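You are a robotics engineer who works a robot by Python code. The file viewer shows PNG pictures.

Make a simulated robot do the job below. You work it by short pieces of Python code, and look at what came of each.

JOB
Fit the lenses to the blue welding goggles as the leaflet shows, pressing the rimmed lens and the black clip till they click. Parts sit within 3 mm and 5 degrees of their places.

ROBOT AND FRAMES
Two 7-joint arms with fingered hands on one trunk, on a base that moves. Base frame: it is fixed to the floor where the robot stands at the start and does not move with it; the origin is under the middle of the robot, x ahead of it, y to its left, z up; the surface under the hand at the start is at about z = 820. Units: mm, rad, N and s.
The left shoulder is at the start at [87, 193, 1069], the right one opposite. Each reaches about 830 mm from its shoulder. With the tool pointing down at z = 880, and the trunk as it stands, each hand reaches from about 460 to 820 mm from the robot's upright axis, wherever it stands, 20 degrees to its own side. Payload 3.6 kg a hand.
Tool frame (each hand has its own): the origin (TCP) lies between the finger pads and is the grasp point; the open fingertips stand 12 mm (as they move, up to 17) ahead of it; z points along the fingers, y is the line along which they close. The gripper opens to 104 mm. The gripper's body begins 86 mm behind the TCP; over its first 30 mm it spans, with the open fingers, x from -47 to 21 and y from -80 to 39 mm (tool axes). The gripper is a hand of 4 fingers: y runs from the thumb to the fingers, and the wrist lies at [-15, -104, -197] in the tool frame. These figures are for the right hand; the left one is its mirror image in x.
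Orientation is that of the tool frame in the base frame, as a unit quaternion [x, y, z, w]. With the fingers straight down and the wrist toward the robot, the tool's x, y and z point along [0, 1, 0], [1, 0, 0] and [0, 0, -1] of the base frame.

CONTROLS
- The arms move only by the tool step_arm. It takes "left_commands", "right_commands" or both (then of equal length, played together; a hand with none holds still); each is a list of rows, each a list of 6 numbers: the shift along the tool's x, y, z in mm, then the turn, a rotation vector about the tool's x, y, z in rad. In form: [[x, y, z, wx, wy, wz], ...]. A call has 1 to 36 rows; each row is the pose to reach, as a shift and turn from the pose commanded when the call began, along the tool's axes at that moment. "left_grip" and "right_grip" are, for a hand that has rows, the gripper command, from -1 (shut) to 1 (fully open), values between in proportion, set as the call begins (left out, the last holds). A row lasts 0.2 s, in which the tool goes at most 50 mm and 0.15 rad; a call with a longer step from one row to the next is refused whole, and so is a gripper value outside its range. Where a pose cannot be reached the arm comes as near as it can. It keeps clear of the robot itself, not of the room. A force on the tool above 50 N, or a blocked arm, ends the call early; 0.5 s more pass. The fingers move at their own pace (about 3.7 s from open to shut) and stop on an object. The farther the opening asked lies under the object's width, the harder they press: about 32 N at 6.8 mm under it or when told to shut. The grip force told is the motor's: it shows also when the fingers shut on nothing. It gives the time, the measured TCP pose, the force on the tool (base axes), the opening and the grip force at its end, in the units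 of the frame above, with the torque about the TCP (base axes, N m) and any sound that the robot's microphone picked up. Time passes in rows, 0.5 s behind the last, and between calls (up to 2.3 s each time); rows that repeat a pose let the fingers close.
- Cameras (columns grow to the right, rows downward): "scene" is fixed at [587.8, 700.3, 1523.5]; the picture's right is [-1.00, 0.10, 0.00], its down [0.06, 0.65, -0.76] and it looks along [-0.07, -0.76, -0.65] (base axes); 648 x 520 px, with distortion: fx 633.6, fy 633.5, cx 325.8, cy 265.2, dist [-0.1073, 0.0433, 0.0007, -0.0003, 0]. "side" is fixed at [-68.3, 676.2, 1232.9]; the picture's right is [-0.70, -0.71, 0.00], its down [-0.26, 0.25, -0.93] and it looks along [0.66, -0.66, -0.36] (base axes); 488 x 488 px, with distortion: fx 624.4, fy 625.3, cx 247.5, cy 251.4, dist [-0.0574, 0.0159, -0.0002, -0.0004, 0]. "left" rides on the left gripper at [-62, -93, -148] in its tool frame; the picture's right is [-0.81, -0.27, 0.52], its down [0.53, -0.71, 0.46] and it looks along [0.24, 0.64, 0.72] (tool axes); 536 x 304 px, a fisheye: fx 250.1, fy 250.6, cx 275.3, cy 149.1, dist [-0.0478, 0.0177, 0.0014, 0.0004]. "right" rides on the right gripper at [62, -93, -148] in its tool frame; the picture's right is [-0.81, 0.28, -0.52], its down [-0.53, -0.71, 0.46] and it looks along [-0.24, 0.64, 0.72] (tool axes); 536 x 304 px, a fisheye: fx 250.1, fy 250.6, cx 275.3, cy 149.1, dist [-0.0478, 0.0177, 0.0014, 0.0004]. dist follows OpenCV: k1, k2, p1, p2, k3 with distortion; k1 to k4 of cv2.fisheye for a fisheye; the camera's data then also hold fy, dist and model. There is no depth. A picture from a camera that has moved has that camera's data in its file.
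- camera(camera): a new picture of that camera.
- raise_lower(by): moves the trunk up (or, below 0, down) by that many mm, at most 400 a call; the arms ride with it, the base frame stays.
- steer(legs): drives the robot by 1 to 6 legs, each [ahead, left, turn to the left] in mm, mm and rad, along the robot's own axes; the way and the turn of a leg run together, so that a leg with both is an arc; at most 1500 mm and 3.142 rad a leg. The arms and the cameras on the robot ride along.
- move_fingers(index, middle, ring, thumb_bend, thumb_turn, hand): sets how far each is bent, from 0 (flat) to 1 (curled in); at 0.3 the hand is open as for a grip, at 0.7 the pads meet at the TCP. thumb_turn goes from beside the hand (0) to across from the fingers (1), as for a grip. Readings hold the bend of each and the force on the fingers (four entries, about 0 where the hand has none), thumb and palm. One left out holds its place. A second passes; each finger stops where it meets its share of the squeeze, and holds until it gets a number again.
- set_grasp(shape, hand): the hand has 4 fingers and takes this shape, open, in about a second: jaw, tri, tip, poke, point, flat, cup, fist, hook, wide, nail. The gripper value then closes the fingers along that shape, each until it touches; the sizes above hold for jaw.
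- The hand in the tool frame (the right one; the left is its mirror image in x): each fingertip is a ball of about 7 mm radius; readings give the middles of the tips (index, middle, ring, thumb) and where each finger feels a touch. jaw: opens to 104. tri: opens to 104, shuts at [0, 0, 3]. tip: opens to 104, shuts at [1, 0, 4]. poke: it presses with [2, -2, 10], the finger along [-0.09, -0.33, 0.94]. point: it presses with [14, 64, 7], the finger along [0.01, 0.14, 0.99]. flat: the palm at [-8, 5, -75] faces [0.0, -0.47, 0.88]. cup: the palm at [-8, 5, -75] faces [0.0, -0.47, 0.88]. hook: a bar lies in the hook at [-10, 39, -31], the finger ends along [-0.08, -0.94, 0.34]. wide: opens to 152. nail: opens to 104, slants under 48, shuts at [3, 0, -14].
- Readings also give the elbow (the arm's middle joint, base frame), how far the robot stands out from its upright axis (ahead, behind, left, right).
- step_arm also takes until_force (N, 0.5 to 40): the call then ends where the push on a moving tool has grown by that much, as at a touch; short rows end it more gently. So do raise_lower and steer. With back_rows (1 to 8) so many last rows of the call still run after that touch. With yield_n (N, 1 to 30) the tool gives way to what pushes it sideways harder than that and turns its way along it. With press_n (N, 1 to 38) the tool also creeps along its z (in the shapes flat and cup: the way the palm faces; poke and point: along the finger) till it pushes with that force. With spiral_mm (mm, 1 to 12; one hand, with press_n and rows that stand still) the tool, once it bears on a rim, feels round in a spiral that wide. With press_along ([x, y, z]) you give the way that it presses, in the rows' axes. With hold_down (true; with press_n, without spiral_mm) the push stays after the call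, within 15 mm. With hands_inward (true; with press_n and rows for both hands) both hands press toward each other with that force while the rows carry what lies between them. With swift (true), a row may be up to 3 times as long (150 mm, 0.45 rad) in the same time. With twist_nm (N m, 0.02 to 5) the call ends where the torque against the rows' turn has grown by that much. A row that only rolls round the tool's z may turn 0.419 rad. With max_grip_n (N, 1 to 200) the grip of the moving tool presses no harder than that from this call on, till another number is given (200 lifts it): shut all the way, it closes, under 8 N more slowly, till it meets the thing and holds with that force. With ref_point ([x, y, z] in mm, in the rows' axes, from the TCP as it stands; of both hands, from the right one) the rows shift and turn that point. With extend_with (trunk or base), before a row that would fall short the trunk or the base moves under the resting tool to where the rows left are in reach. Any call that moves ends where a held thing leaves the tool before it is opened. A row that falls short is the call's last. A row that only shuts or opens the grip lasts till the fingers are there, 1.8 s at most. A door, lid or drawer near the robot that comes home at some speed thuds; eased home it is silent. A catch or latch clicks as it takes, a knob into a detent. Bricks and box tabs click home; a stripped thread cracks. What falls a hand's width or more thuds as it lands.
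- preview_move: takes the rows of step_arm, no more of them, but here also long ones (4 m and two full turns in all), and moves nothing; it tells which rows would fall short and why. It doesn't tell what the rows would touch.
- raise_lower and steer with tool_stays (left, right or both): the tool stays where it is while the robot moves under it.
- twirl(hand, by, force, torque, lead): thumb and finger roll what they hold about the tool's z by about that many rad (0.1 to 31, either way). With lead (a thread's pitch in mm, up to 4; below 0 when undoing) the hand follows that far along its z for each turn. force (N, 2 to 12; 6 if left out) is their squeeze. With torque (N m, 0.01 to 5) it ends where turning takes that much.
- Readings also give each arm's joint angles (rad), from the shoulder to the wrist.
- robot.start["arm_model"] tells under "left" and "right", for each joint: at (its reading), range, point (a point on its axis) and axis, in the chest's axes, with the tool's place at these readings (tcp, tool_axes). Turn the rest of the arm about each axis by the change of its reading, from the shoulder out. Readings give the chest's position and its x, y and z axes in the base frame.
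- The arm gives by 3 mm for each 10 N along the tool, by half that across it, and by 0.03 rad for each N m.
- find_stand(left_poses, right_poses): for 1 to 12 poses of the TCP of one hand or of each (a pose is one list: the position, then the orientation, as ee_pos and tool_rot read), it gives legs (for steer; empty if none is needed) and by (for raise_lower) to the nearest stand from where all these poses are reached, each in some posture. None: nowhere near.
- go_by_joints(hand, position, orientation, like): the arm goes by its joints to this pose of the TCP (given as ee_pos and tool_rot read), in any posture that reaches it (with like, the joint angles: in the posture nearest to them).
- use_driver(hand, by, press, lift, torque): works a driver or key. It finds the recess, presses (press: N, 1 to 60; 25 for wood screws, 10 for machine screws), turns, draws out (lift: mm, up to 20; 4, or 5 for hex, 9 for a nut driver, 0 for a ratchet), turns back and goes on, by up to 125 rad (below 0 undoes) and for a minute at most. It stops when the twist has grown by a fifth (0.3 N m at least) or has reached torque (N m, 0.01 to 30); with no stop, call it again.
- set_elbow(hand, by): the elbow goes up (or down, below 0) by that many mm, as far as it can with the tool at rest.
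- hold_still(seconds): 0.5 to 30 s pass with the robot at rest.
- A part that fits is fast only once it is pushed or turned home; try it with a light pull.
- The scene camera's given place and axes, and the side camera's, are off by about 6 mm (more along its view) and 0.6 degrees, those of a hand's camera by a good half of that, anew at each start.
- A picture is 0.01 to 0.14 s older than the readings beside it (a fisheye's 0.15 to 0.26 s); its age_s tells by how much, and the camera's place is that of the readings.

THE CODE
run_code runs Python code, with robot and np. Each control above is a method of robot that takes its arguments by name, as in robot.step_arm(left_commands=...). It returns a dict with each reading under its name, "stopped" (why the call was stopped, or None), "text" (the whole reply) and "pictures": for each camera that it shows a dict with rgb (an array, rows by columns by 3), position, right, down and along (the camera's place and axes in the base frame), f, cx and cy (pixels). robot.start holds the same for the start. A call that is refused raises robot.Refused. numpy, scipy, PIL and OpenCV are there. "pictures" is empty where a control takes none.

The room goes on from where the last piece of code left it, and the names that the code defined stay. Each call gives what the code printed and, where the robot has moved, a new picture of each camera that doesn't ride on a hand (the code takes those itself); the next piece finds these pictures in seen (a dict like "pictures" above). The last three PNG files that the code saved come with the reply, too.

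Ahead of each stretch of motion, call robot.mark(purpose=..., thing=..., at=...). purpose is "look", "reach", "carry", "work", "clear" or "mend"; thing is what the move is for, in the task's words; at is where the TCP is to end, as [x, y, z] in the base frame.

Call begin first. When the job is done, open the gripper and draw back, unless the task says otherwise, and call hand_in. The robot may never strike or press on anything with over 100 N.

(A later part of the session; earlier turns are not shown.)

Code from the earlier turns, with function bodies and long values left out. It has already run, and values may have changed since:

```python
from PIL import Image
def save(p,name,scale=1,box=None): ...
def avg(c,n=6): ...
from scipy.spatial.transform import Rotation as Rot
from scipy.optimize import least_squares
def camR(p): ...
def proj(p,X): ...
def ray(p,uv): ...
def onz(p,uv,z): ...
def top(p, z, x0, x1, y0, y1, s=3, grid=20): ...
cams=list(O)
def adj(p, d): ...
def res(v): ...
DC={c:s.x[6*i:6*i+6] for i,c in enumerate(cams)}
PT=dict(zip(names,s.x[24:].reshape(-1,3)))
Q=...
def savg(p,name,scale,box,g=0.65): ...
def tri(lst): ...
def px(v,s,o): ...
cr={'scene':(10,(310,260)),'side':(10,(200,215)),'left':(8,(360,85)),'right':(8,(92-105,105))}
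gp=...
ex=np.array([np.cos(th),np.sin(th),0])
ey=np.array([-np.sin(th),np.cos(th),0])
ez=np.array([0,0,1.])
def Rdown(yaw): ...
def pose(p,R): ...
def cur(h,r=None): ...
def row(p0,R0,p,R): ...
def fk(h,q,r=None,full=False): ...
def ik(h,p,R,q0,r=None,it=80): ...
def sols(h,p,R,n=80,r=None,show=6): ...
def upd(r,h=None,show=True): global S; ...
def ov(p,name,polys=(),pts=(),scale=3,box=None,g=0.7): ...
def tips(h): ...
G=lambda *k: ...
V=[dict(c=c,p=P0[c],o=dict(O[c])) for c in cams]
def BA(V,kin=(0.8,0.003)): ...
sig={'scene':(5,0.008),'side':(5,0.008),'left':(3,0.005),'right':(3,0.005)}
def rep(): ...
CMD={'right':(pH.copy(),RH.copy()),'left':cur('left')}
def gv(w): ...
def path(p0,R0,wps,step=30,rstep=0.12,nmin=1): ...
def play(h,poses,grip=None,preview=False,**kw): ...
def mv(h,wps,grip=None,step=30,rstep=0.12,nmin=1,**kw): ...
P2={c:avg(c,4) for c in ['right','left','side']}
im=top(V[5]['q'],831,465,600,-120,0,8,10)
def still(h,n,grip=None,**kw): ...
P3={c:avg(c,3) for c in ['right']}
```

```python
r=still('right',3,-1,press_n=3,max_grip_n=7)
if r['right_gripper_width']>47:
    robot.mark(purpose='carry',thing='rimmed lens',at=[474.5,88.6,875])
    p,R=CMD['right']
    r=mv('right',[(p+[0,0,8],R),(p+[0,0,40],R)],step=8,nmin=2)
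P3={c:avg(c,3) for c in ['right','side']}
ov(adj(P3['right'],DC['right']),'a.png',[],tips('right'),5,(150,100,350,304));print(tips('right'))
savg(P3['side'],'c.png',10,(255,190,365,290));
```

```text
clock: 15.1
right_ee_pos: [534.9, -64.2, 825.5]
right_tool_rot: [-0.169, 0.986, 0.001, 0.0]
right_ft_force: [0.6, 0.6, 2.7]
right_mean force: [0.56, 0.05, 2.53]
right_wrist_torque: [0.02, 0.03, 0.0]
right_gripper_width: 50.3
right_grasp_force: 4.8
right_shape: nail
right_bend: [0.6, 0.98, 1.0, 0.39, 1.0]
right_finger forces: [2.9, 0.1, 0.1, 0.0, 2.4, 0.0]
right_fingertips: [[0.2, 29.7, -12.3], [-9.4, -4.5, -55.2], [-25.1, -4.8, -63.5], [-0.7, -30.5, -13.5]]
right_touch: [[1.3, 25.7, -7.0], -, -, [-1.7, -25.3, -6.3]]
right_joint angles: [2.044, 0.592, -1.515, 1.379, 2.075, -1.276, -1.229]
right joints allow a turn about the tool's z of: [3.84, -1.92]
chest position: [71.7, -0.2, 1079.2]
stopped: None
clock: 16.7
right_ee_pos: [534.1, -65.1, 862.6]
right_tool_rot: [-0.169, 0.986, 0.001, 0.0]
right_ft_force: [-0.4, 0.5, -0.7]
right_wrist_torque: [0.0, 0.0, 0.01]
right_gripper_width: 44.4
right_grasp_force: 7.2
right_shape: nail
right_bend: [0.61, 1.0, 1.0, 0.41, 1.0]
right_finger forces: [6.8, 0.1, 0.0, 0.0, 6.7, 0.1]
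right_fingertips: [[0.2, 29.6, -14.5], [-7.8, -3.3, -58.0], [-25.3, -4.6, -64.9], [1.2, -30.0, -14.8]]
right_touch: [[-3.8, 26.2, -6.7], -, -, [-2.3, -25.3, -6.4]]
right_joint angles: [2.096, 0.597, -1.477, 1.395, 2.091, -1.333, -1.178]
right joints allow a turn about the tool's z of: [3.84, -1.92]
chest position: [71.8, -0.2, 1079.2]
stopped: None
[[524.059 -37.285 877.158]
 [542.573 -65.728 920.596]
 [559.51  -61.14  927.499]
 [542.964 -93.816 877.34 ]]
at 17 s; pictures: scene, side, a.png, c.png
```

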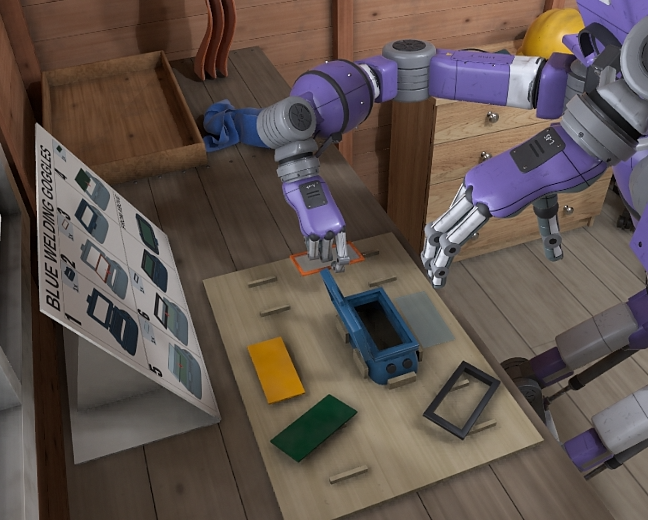

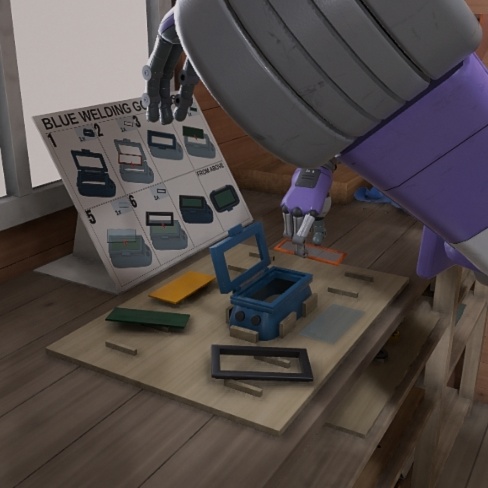

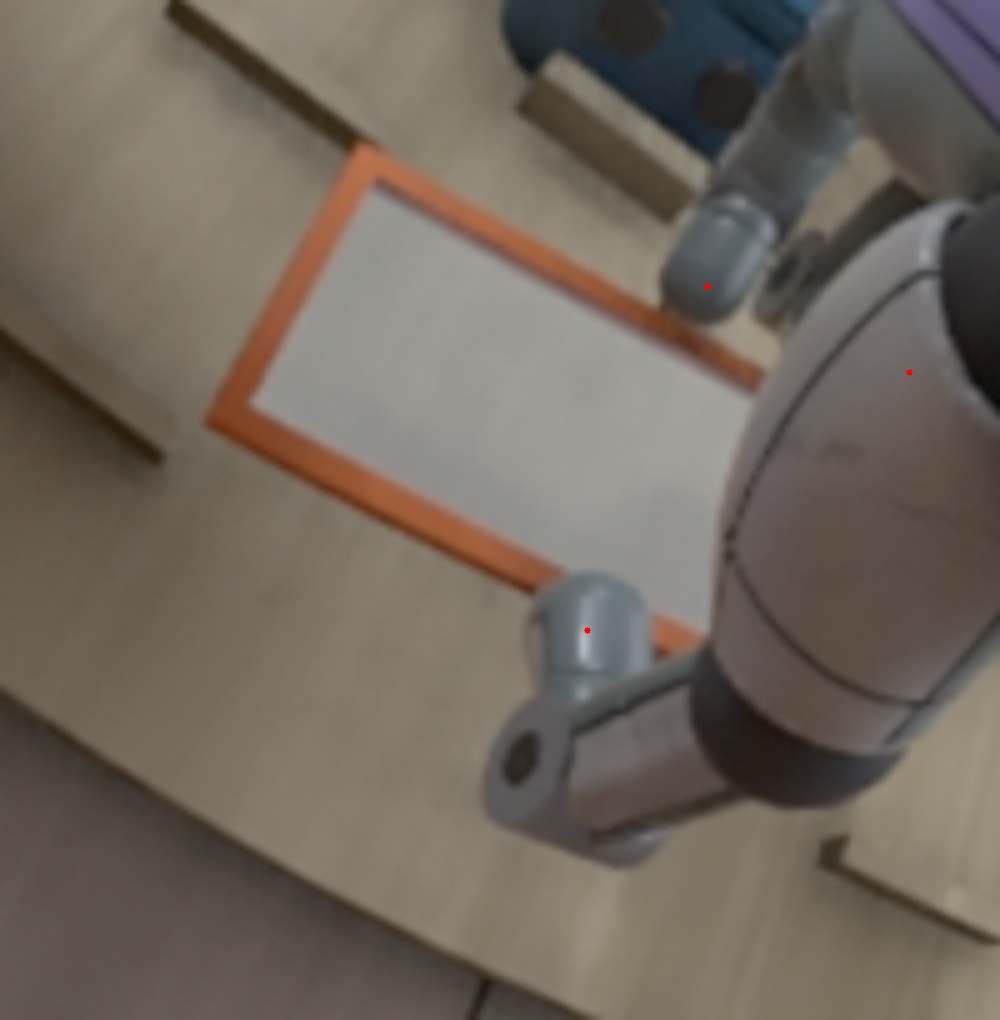

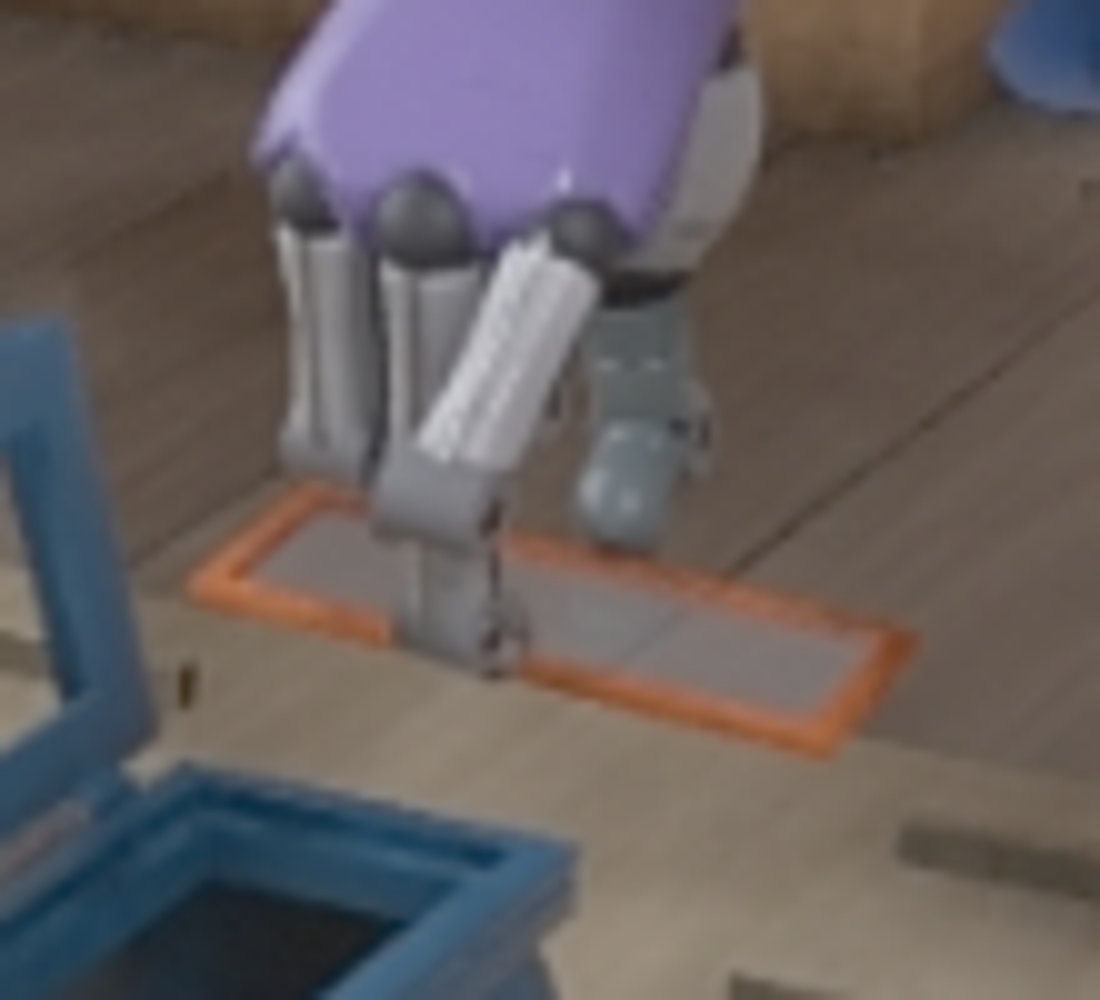

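```python
P4={c:avg(c,4) for c in cams}
a=savg(P4['scene'],'a.png',10,(280,205,380,290)); b=savg(P4['left'],'b.png',10,(405,45,505,130))
Image.fromarray(np.hstack([np.array(a),np.array(b)])).save('a.png')
def onplane(p,uv,o,n):
    d=ray(p,uv); return p['position']+d*(((o-p['position'])@n)/(d@n))[:,None]
p,R=cur('right'); q=adj(P4['side'],DC['side'])
for u in [(490,645),(492,515)]:
    print(R.T@(onplane(q,px(u,10,(255,190)),p+R[:,0]*9,R[:,0])[0]-p))
```

```text
[  9.     56.79  -18.287]
[  9.     57.992 -40.008]
at 17 s; pictures: b.png, a.png
```

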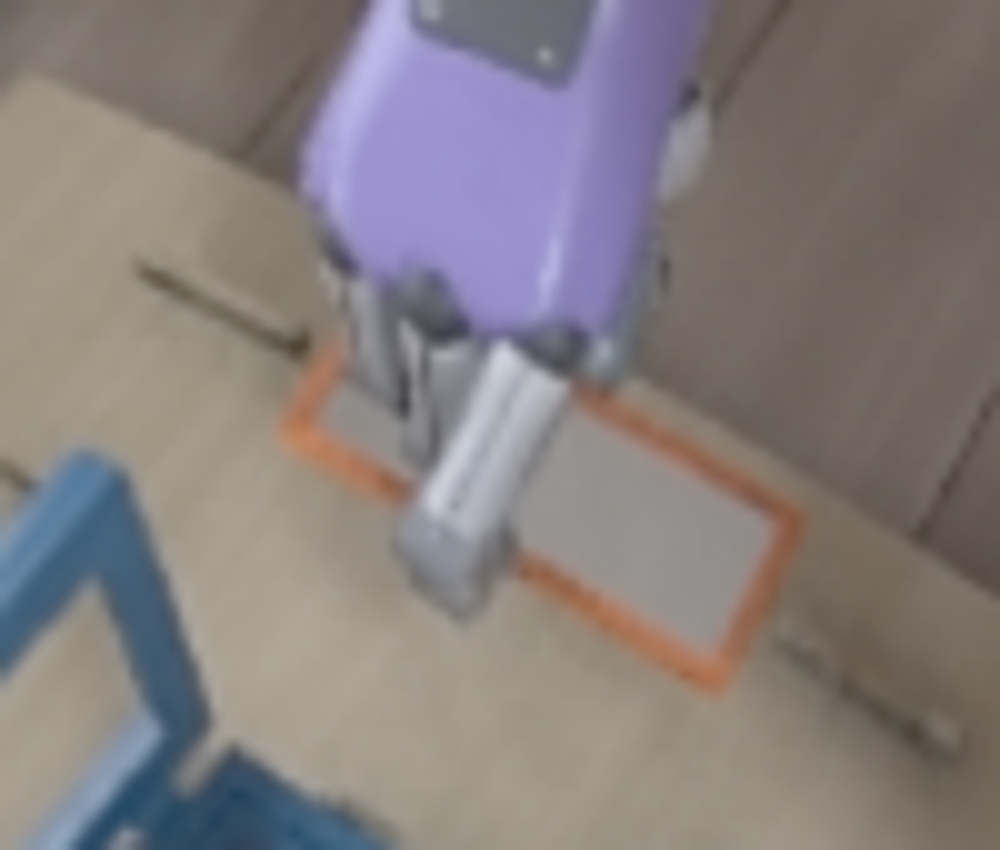

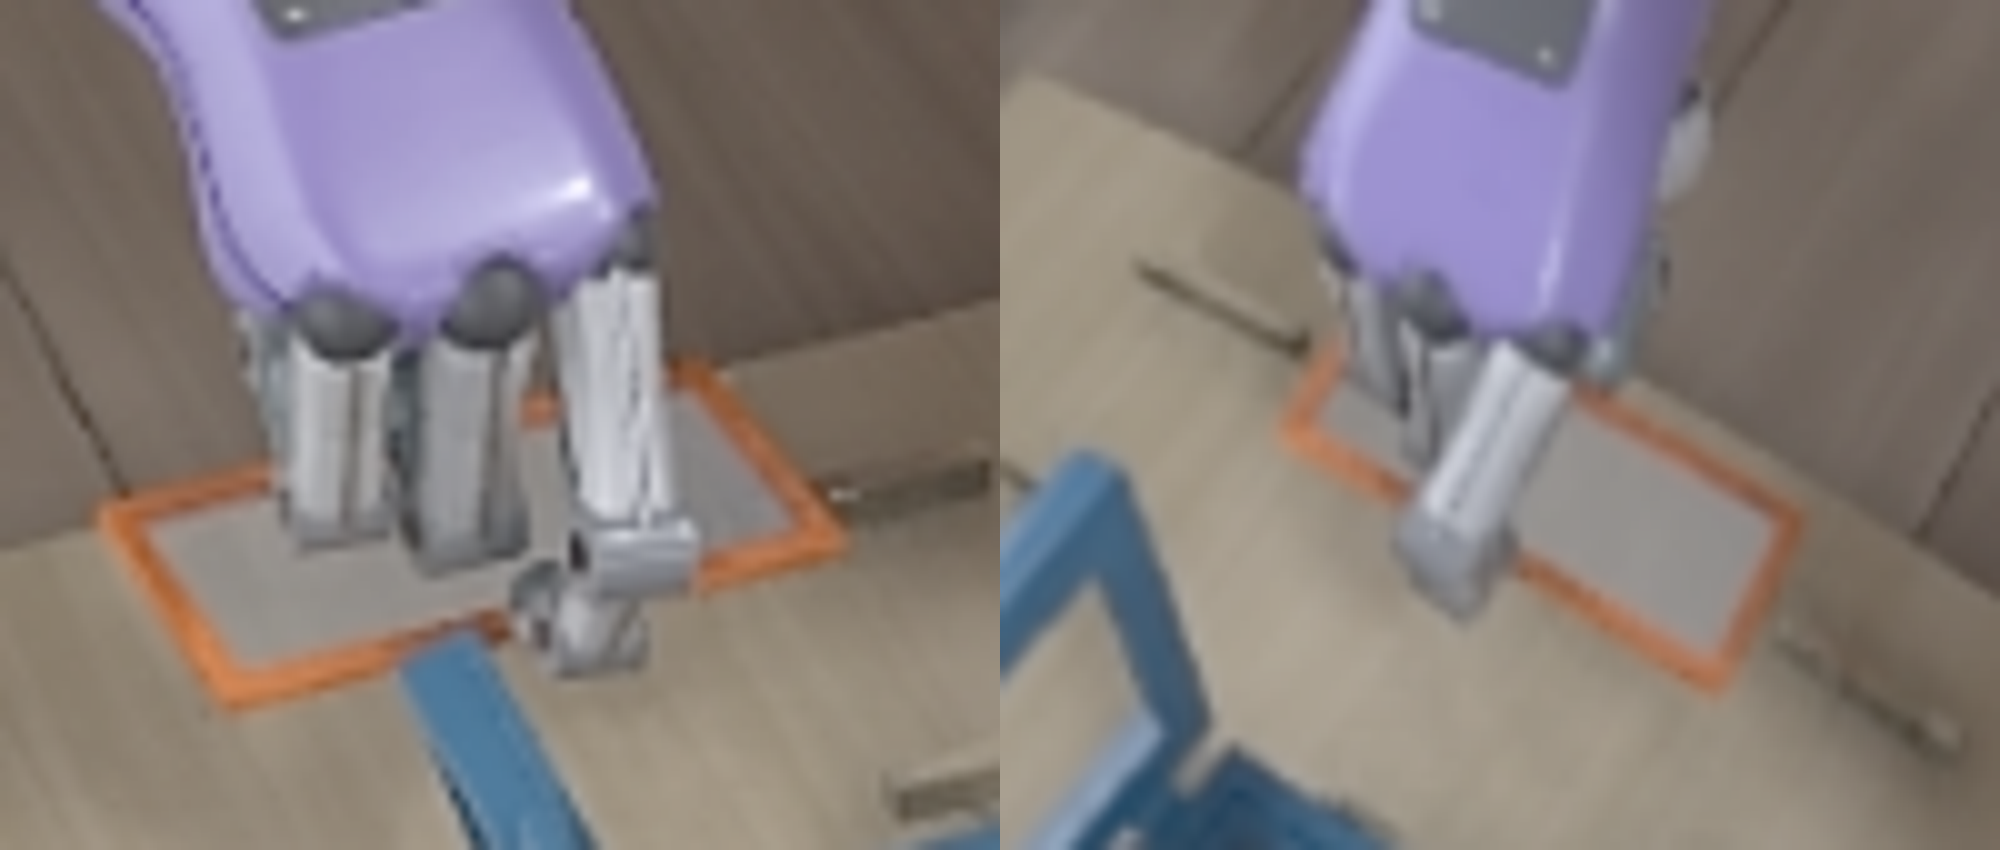

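```python
# refit the cameras with the felt board height and the known sizes
def BA(V,kin=(0.8,0.003)):
    names=sorted({k for v in V for k in v['o']}); n=len(V); I=names.index
    def cam(x,i):
        v=V[i]; j=cams.index(v['c']); q=adj(v['p'],x[6*j:6*j+6])
        return adj(q,x[24+6*i:30+6*i]) if v['c'] in('left','right') else q
    def res(x):
        X=x[24+6*n:].reshape(-1,3); r=[]
        for j,c in enumerate(cams): r+=list(x[6*j:6*j+3]/sig[c][0])+list(x[6*j+3:6*j+6]/sig[c][1])
        for i,v in enumerate(V):
            ks=list(v['o']); r+=list(((proj(cam(x,i),X[[I(k) for k in ks]])-np.array([v['o'][k] for k in ks]))/0.4).ravel())
            r+=list(x[24+6*i:27+6*i]/kin[0])+list(x[27+6*i:30+6*i]/kin[1])
        r+=[(X[I(k),2]-828.5)/0.4 for k in ['FL','FR','NL','NR']]+[(X[I(k),2]-831.5)/0.6 for k in 'ABCD']
        return np.array(r)
    s=least_squares(res,np.r_[np.zeros(24+6*n),np.array([PT[k] for k in names]).ravel()],x_scale='jac')
    for j,c in enumerate(cams): DC[c]=s.x[6*j:6*j+6]; print(c,DC[c])
    for i,v in enumerate(V): v['q']=cam(s.x,i); v['d']=s.x[24+6*i:30+6*i]; print(i,v['c'],v['d'])
    print('rms',np.sqrt(np.mean(s.fun**2)))
    PT.update(dict(zip(names,s.x[24+6*n:].reshape(-1,3))))
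BA(V);rep()
Q4={c:adj(P4[c],DC[c]) for c in cams}
c4={'scene':(10,(280,205)),'left':(10,(405,45)),'side':(10,(255,190)),'right':(5,(150,100))}
p,R=cur('right')
for k,d in dict(PIP=dict(scene=(638,552),side=(440,500),left=(450,550)),DIP=dict(scene=(600,640),side=(450,630)),MCP=dict(scene=(610,245),side=(585,240),left=(548,335)),midPIP=dict(scene=(468,525),side=(420,475)),
   A=dict(scene=(228,706),side=(186,585),left=(277,433)),B=dict(scene=(95,510),side=(310,478)),C=dict(scene=(708,358),side=(920,632),left=(806,518),right=(206,417)),D=dict(scene=(852,540),side=(832,748),left=(720,696),right=(360,141))).items():
    X,e=tri([(Q4[c],px(v,*c4[c])) for c,v in d.items()]); print(k,(R.T@(X-p)).round(1),e)
PA={v['c']:v['q'] for v in V[:4]}
GC=np.mean([PT[k] for k in ['rNR','rNL','rFL','rFR']],0);print(GC)
for k,d in gp.items():
    X,e=tri([(PA[c],px(v,*cr[c])) for c,v in d.items()])
    print(k,X.round(1),(np.array([ex,ey,ez])@(X-GC)).round(1),e)
```

```text
scene [-5.091  1.789 -0.248 -0.009 -0.017  0.011]
side [ 0.357 -1.043  0.453 -0.001  0.001  0.001]
right [ 4.139 -1.405 -0.152 -0.003 -0.002  0.001]
left [-1.682 -0.137 -0.879 -0.    -0.002 -0.002]
0 scene [ 0. -0. -0.  0. -0. -0.]
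1 side [-0. -0.  0. -0.  0. -0.]
2 right [ 0.179  0.144  0.03   0.    -0.001 -0.002]
3 left [-0.12  -0.01  -0.062 -0.    -0.001 -0.001]
4 right [-0.605  0.077  0.679 -0.001 -0.     0.002]
5 right [ 0.721 -0.322 -0.72  -0.001  0.001  0.   ]
rms 0.7281829789196113
A [535.57  -65.848 831.604] [831.6 831.5 831.9 831.5] [ 50.2 108.3  50.4 107.6] [ -69.8 -160.3  109.5   19.6]
G1 [577.731 229.321 838.693] [838.9 831.8 837.9 846.1] [107.8  50.  108.1  50.5] [-138.9  132.2   41.3  -48.1]
K1 [379.66  210.027 844.195] [852.9 841.7 835.9 846.3] [117.6  58.5 118.1  57.7] [-129.9  139.1   49.7  -41.4]
L1 [397.24   48.219 830.496] [830.8 830.2 830.4 830.6] [109.6  50.9 108.8  51.5] [ -77.4 -167.8  103.    13.1]
FL [513.415  99.099 828.434] [828.4 828.5 828.3 828.6] [460.5 340.2 461.8 340.4] [ -74.8 -164.5  105.3   15.3]
rFL [474.782  88.371 875.469] [874.2 876.3 875.2 876.1] [121.4  63.6 123.8  64.6] [ -75.5 -163.4  105.    14.5]
PIP [  1.8  58.7 -44.3] [0.47, 0.67, 1.16]
DIP [ -0.5  48.6 -19.8] [0.27, 0.27]
MCP [ 11.3  29.7 -78.9] [0.4, 0.57, 0.82]
midPIP [-14.   31.3 -36.5] [0.68, 0.71]
A [-53.8  28.6 -11.2] [0.23, 0.28, 0.51]
B [-54.6 -23.4 -12.4] [0.33, 0.35]
C [ 54.3 -23.9  -2.8] [0.49, 0.54, 0.8, 0.18]
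D [55.3 27.9 -2.7] [0.9, 0.42, 0.4, 0.23]
[474.782  88.371 875.469]
rNR [459.7  20.3 875.7] [-32.5 -61.8   0.2] [0.32, 0.49, 0.18, 0.5]
rNL [427.8 139.8 876.6] [-31.8  62.    1.1] [0.21, 0.53, 0.7, 0.67]
rFL [490.5 155.7 874.2] [32.8 60.9 -1.3] [0.47, 0.48, 0.26, 1.15]
rFR [520.8  38.2 876.3] [ 31.3 -60.5   0.9] [0.04, 0.17, 0.13]
pNR [464.2  29.7 876.6] [-25.6 -53.9   1.1] [0.24, 0.24]
pNL [436.2 134.6 876.7] [-25.1  54.7   1.2] [0.3, 0.29]
pFR [513.8  44.1 877. ] [ 26.  -53.    1.5] [0.12, 0.12]
fTRo [552.6  44.8 940. ] [ 63.6 -62.4  64.5] [0.55, 0.76, 0.15, 0.29]
fTRi [542.2  43.7 942.3] [ 53.4 -60.7  66.9] [0.29, 0.13, 0.33, 0.52]
fTLo [521.2 164.8 939.4] [64.9 61.6 63.9] [0.26, 0.11, 0.16, 0.29]
fTLi [510.4 162.3 941.5] [53.8 62.  66. ] [0.21, 0.51, 0.76, 0.2]
fBLi [494.9 157.2 878.2] [37.4 61.1  2.7] [0.07, 0.27, 0.26]
fBRi [526.7  39.1 878.8] [ 37.2 -61.2   3.3] [0.24, 0.49, 0.36]
tabL [531.  119.6 948.5] [62.4 15.4 73. ] [0.35, 0.5, 0.77, 0.08]
tabR [538.8  90.  950.1] [ 62.2 -15.2  74.6] [0.67, 0.32, 0.55, 0.63]
pinL [499.4 128.6 878.6] [34.3 32.4  3.1] [0.28, 0.64, 0.59]
pinR [517.1  65.9 877.9] [ 34.9 -32.8   2.5] [0.77, 0.24, 0.84]
at 17 s; pictures: none, as the robot has not moved
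```

```python
from scipy.interpolate import CubicSpline, PchipInterpolator
th=np.radians(15.1); ex=np.array([np.cos(th),np.sin(th),0]); ey=np.array([-np.sin(th),np.cos(th),0])
RG=np.c_[ex,ey,ez]; GO=np.array([474.8,88.5,876.5])
W=lambda x,y,h:GO+RG@np.array([x,y,h],float)
Lc=lambda X:(np.array(X)-GO)@RG
def tiltR(deg,yaw=15.1): return Rot.from_rotvec(-ey*np.radians(deg)).as_matrix()@Rdown(yaw)
def spline(h,wps,n):
    p0,R0=CMD[h]; ps=np.array([p0]+[w[0] for w in wps],float); rv=np.array([np.zeros(3)]+[Rot.from_matrix(R0.T@w[1]).as_rotvec() for w in wps])
    d=np.r_[0,np.cumsum(np.maximum(np.linalg.norm(np.diff(ps,axis=0),axis=1),150*np.linalg.norm(np.diff(rv,axis=0),axis=1)))]
    f=PchipInterpolator(d/d[-1],np.c_[ps,rv]); u=np.linspace(0,1,n+1)[1:]; u=0.5*u+0.5*(3*u**2-2*u**3)
    return [(v[:3],R0@Rot.from_rotvec(v[3:]).as_matrix()) for v in f(u)]
fing=np.array([[0,29.6,-14.5],[0,48,-19.8],[2,58,-44],[11,30,-79]])
fs=np.concatenate([np.linspace(fing[i],fing[i+1],8) for i in range(3)])
fu=np.array([16.3,0,63.5]);fu/=np.linalg.norm(fu);fn=np.array([fu[2],0,-fu[0]])
fl=np.array([np.array([37.3,y,2])+fu*s+fn*t for s in np.linspace(0,65.5,67) for y in np.linspace(-62,62,63) for t in (0,4) if not(12<s<53.5 and abs(y)<49)])
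def clr(p,R):
    X=Lc(fs@R.T+p); return np.linalg.norm(X[:,None]-fl[None],axis=2).min()-8.5
Rt=tiltR(20); piv=np.array([0,-25,-4.3])
pseat=W(-25,0,0.5)-Rt@piv; print(pseat,clr(pseat,Rt))
phov=W(-31,0,12)-Rt@piv
pp=spline('right',[([510,-55,900],Rdown(85)),([462,0,912],tiltR(8,35)),(W(-42,-12,22)-Rt@piv,tiltR(17)),(phov,Rt)],22)
print([round(clr(*a)) for a in pp])
cs=np.array([[-54,28,-9],[-54,-24,-9],[54,-24,0],[54,28,0]])
for p,R in pp[::2]: print(Lc(cs@R.T+p).round().tolist())
play('right',pp+[(pseat,Rt)],preview=True)
```

```text
[474.764  88.49  881.51 ] 3.268621472374331
[45, 45, 44, 43, 42, 40, 39, 38, 38, 39, 39, 40, 39, 37, 34, 30, 27, 23, 21, 19, 14, 10]
[[69.0, -132.0, 3.0], [70.0, -184.0, 3.0], [-38.0, -187.0, -6.0], [-39.0, -136.0, -6.0]]
[[65.0, -135.0, 16.0], [60.0, -187.0, 16.0], [-47.0, -176.0, 7.0], [-42.0, -124.0, 7.0]]
[[60.0, -139.0, 29.0], [46.0, -189.0, 29.0], [-58.0, -160.0, 20.0], [-44.0, -110.0, 20.0]]
[[52.0, -141.0, 35.0], [29.0, -188.0, 35.0], [-68.0, -140.0, 26.0], [-45.0, -93.0, 26.0]]
[[39.0, -141.0, 41.0], [6.0, -182.0, 40.0], [-77.0, -114.0, 29.0], [-45.0, -74.0, 30.0]]
[[24.0, -138.0, 46.0], [-17.0, -170.0, 43.0], [-83.0, -85.0, 30.0], [-43.0, -53.0, 33.0]]
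[[11.0, -130.0, 49.0], [-35.0, -153.0, 44.0], [-82.0, -56.0, 30.0], [-35.0, -33.0, 36.0]]
[[7.0, -118.0, 51.0], [-43.0, -132.0, 43.0], [-71.0, -29.0, 29.0], [-22.0, -14.0, 37.0]]
[[5.0, -96.0, 49.0], [-45.0, -101.0, 38.0], [-55.0, 6.0, 26.0], [-4.0, 12.0, 37.0]]
[[6.0, -73.0, 45.0], [-44.0, -73.0, 30.0], [-42.0, 35.0, 22.0], [8.0, 35.0, 36.0]]
[[12.0, -58.0, 39.0], [-37.0, -58.0, 22.0], [-34.0, 50.0, 13.0], [15.0, 50.0, 30.0]]
every row is in reach
right fingertips at the last pose, as now bent (base frame): [[498.0, 95.0, 903.0], [456.0, 73.0, 933.0], [457.0, 57.0, 939.0], [443.0, 80.0, 883.0]]
at 17 s; pictures: scene, side
```

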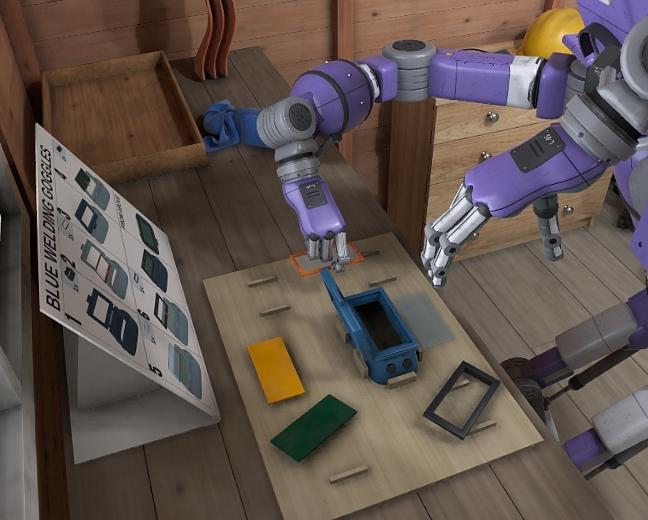

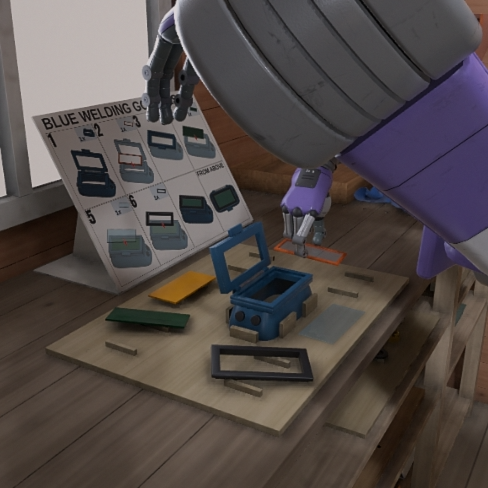

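```python
robot.mark(purpose='carry',thing='rimmed lens',at=pseat.round(1).tolist())
r=play('right',pp)
def shots(n=4):
    global Q
    Q={c:adj(avg(c,n),DC[c]) for c in cams}; return Q
shots()
rect=lambda a,b,h:[W(a,b,h),W(a,-b,h),W(-a,-b,h),W(-a,b,h)]
ov(Q['right'],'a.png',[rect(32,61.5,0),rect(25.6,54.3,0)],[],6,(150,90,350,290))
a=savg(Q['scene'],'b.png',7,(315,260,445,390)); b=savg(Q['side'],'b.png',7,(205,205,335,335))
Image.fromarray(np.hstack([np.array(a),np.array(b)])).save('b.png')
```

```text
clock: 21.7
right_ee_pos: [468.7, 87.6, 891.9]
right_tool_rot: [0.6, 0.781, 0.138, 0.107]
right_ft_force: [-0.3, 0.1, -0.5]
right_wrist_torque: [-0.02, 0.0, 0.0]
right_gripper_width: 46.1
right_grasp_force: 6.6
right_shape: nail
right_bend: [0.59, 1.0, 1.0, 0.42, 1.0]
right_finger forces: [6.8, 0.0, 0.0, 0.0, 6.8, 0.1]
right_fingertips: [[0.9, 31.4, -13.1], [-7.8, -3.3, -58.0], [-24.7, -3.7, -66.1], [0.7, -29.6, -14.5]]
right_touch: [[-4.4, 26.9, -6.3], -, -, [-3.0, -24.5, -6.4]]
right_joint angles: [2.246, 0.255, -1.73, 2.227, 0.559, -1.6, 1.772]
right joints allow a turn about the tool's z of: [1.396, -1.222]
chest position: [71.9, -0.3, 1078.8]
stopped: None
at 22 s; pictures: scene, side, a.png, b.png
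```

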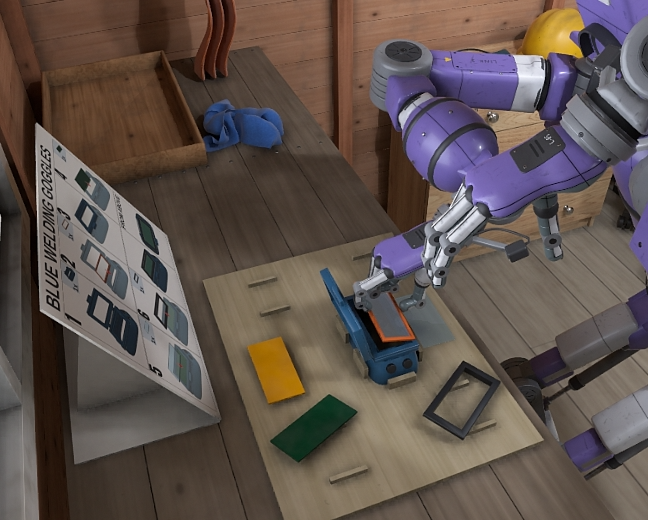

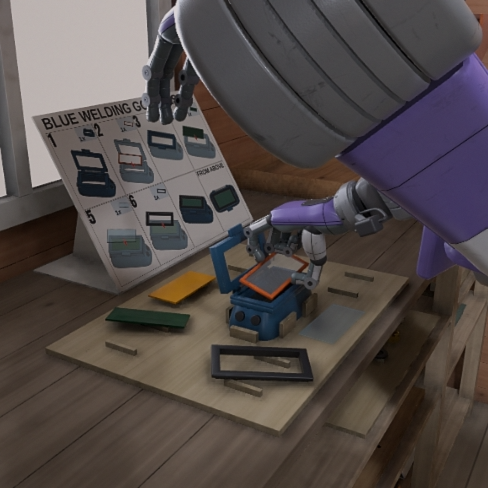

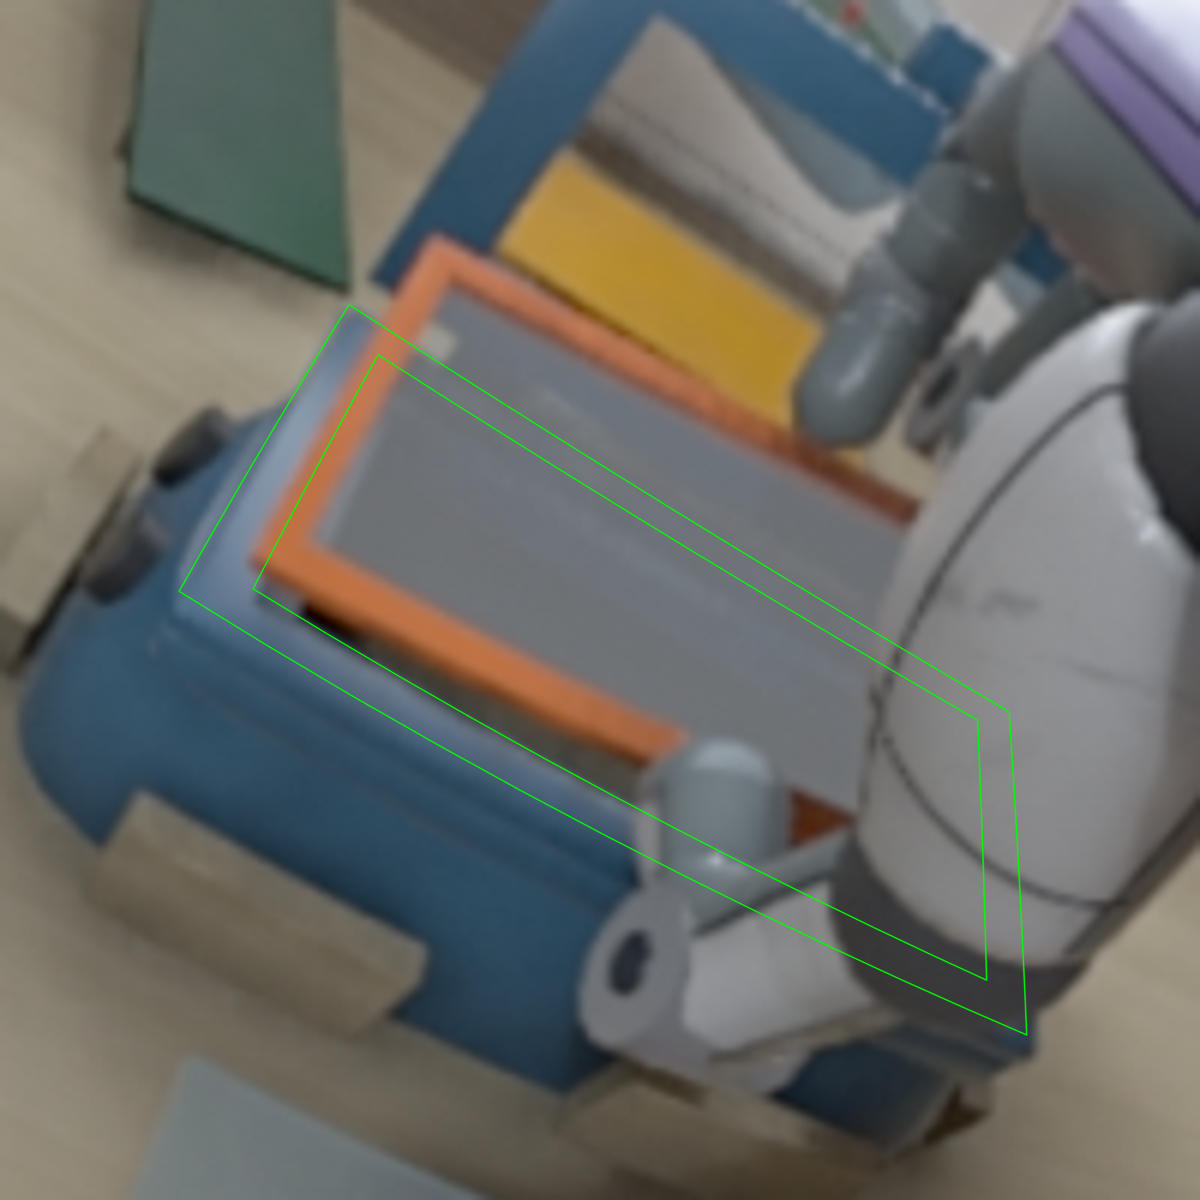

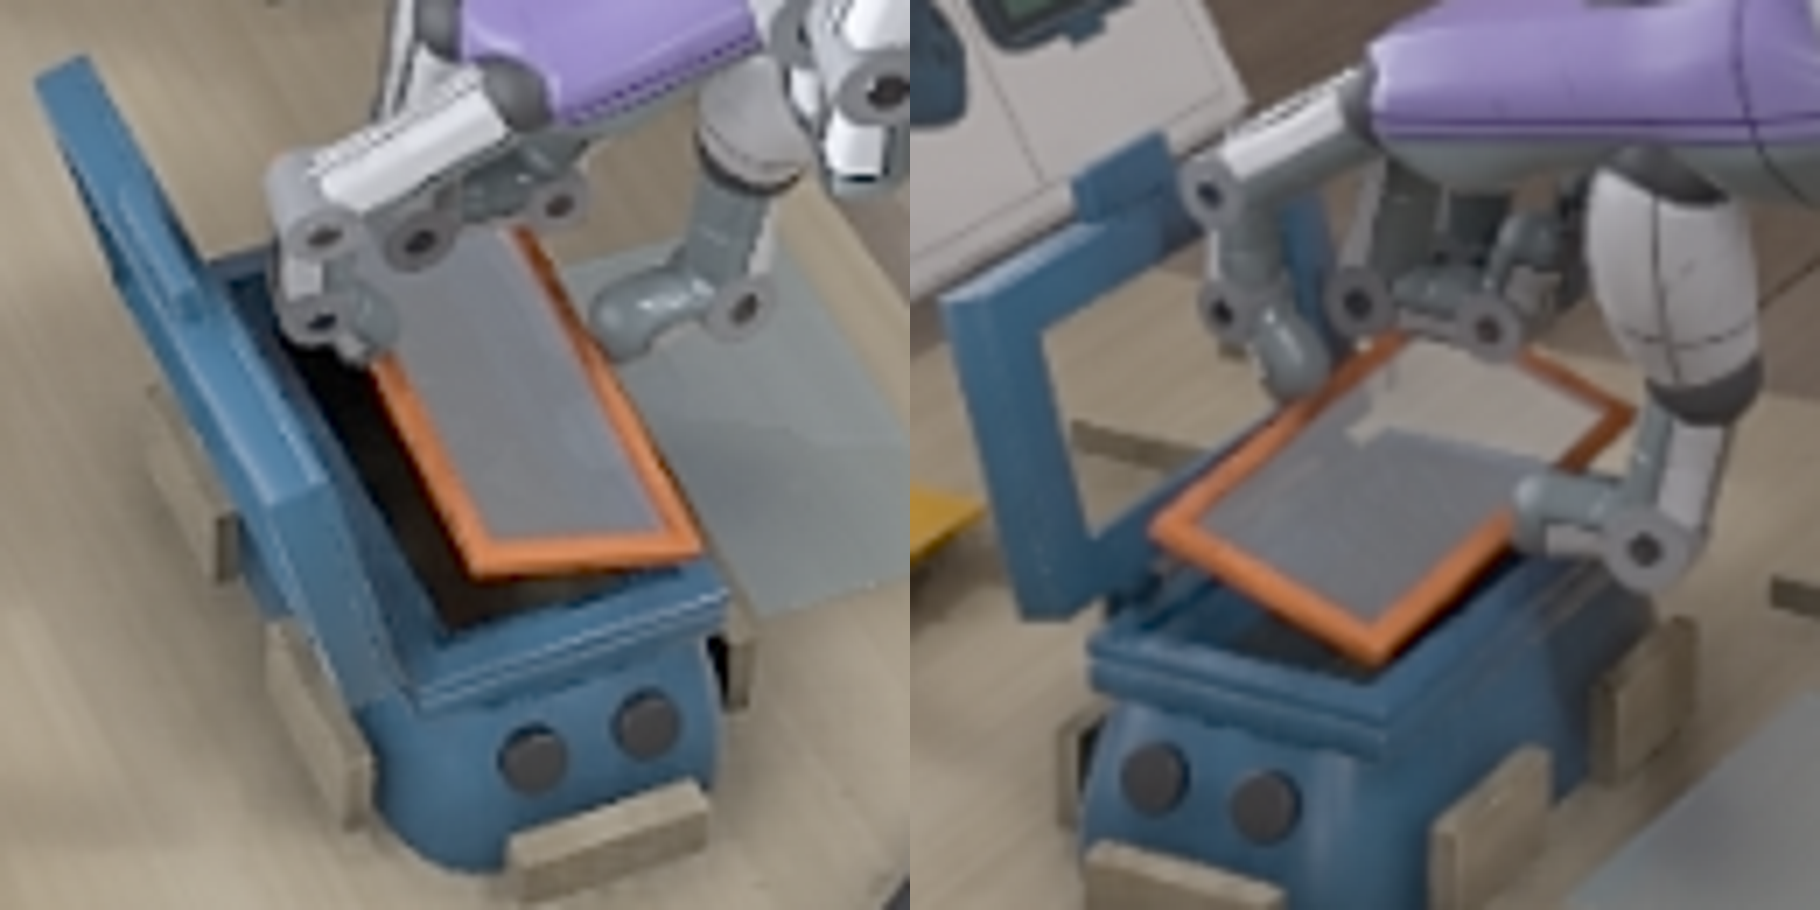

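```python
from scipy.ndimage import map_coordinates
def fit_rim(views,c0,R0,show=True):
    a,b=25.4-2.2,54-2.2
    segs=[((a,-b),(a,b)),((-a,-b),(-a,b)),((-a,b),(a,b)),((-a,-b),(a,-b))]
    M=[];Tn=[]
    for s0,s1 in segs:
        s0=np.r_[s0,0];s1=np.r_[s1,0];L=np.linalg.norm(s1-s0)
        for t in np.arange(8,L-7.9,3): M.append(s0+(s1-s0)*t/L);Tn.append((s1-s0)/L)
    M=np.array(M);Tn=np.array(Tn); x=np.zeros(6)
    tf=lambda x,M:(M@(R0@Rot.from_rotvec(x[3:]).as_matrix()).T+c0+x[:3])
    for it in range(4):
        data=[]
        for q in views:
            im=q['rgb'].astype(float); o=np.clip(((im[...,0]-im[...,1])/(im.sum(2)/3+10)-0.22)/0.2,0,1)
            u=proj(q,tf(x,M)); t=proj(q,tf(x,M+Tn))-u; sc=np.linalg.norm(t,axis=1).max(); t/=np.linalg.norm(t,axis=1,keepdims=True); n=t[:,::-1]*[1,-1]
            s=np.linspace(-8,8,65)*sc; pts=u[:,None]+n[:,None]*s[None,:,None]
            pr=map_coordinates(o,[pts[...,1],pts[...,0]],order=1); w=pr.sum(1)*(s[1]-s[0])
            ok=(w>1.8*sc)&(w<7*sc)&(pr[:,0]<.2)&(pr[:,-1]<.2)
            off=(pr*s).sum(1)/(pr.sum(1)+1e-9); data.append((q,M[ok],(u+n*off[:,None])[ok],n[ok]))
        s=least_squares(lambda x:np.concatenate([((proj(q,tf(x,m))-u)*n).sum(1) for q,m,u,n in data]),x,loss='soft_l1',f_scale=0.3,x_scale=[1,1,1,.02,.02,.02]); x=s.x
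    c=c0+x[:3];R=R0@Rot.from_rotvec(x[3:]).as_matrix()
    if show:
        print('n',[len(d[1]) for d in data],'med',np.median(abs(s.fun)).round(2),'centre',Lc(c).round(2),'xyz deg',Rot.from_matrix(RG.T@R).as_euler('yxz',degrees=True).round(2))
        print(Lc(np.array([[25.4,54,-1.5],[25.4,-54,-1.5],[-25.4,-54,-1.5],[-25.4,54,-1.5]])@R.T+c).round(1).tolist())
    return c,R
p,R=cur('right')
Rl0=np.c_[R[:,1],R[:,0],-R[:,2]]@Rot.from_rotvec([-0.08,0,0]).as_matrix()
cl,Rl=fit_rim([Q['scene'],Q['side'],Q['right']],p+R@[0,1,-5.5],Rl0)
fit_rim([Q['scene'],Q['side']],cl,Rl);fit_rim([Q['right']],cl,Rl);fit_rim([Q['scene'],Q['side'],Q['left']],cl,Rl)
print(R.T@(cl-p))
a=ov(PA['scene'],'b.png',[rect(32,61.5,0),rect(25.8,54.4,0)],[],10,(340,280,430,370)); b=ov(PA['side'],'b.png',[rect(32,61.5,0),rect(25.8,54.4,0)],[],10,(225,245,315,335))
Image.fromarray(np.hstack([a,b])).save('b.png')
ov(Q['right'],'a.png',[],[W(-25.8,54.4,0),W(-32,61.5,0),W(32,61.5,0)],12,(165,120,265,230));
```

```text
n [17, 41, 32] med 0.23 centre [-6.61  3.01 22.07] xyz deg [-21.51  -5.91  -0.83]
[[18.4, 57.2, 24.4], [16.8, -50.2, 35.5], [-30.5, -51.5, 17.0], [-28.9, 55.9, 5.9]]
n [17, 41] med 0.09 centre [-5.75  3.69 22.46] xyz deg [-19.04  -5.5   -1.4 ]
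[[20.1, 57.5, 24.1], [17.4, -50.0, 34.5], [-30.6, -50.4, 18.0], [-28.0, 57.1, 7.6]]
n [20] med 0.11 centre [-108.93    8.54  102.64] xyz deg [21.87 -1.78 -1.05]
[[-84.9, 61.7, 90.1], [-86.9, -46.2, 93.5], [-134.0, -44.7, 112.4], [-132.1, 63.2, 109.0]]
n [18, 41, 33] med 0.12 centre [-6.23  4.12 22.66] xyz deg [-20.31  -5.54  -1.03]
[[19.1, 58.1, 24.8], [17.1, -49.3, 35.3], [-30.5, -50.2, 17.7], [-28.6, 57.3, 7.3]]
[ 2.278  1.833 -6.435]
at 22 s; pictures: b.png, a.png
```

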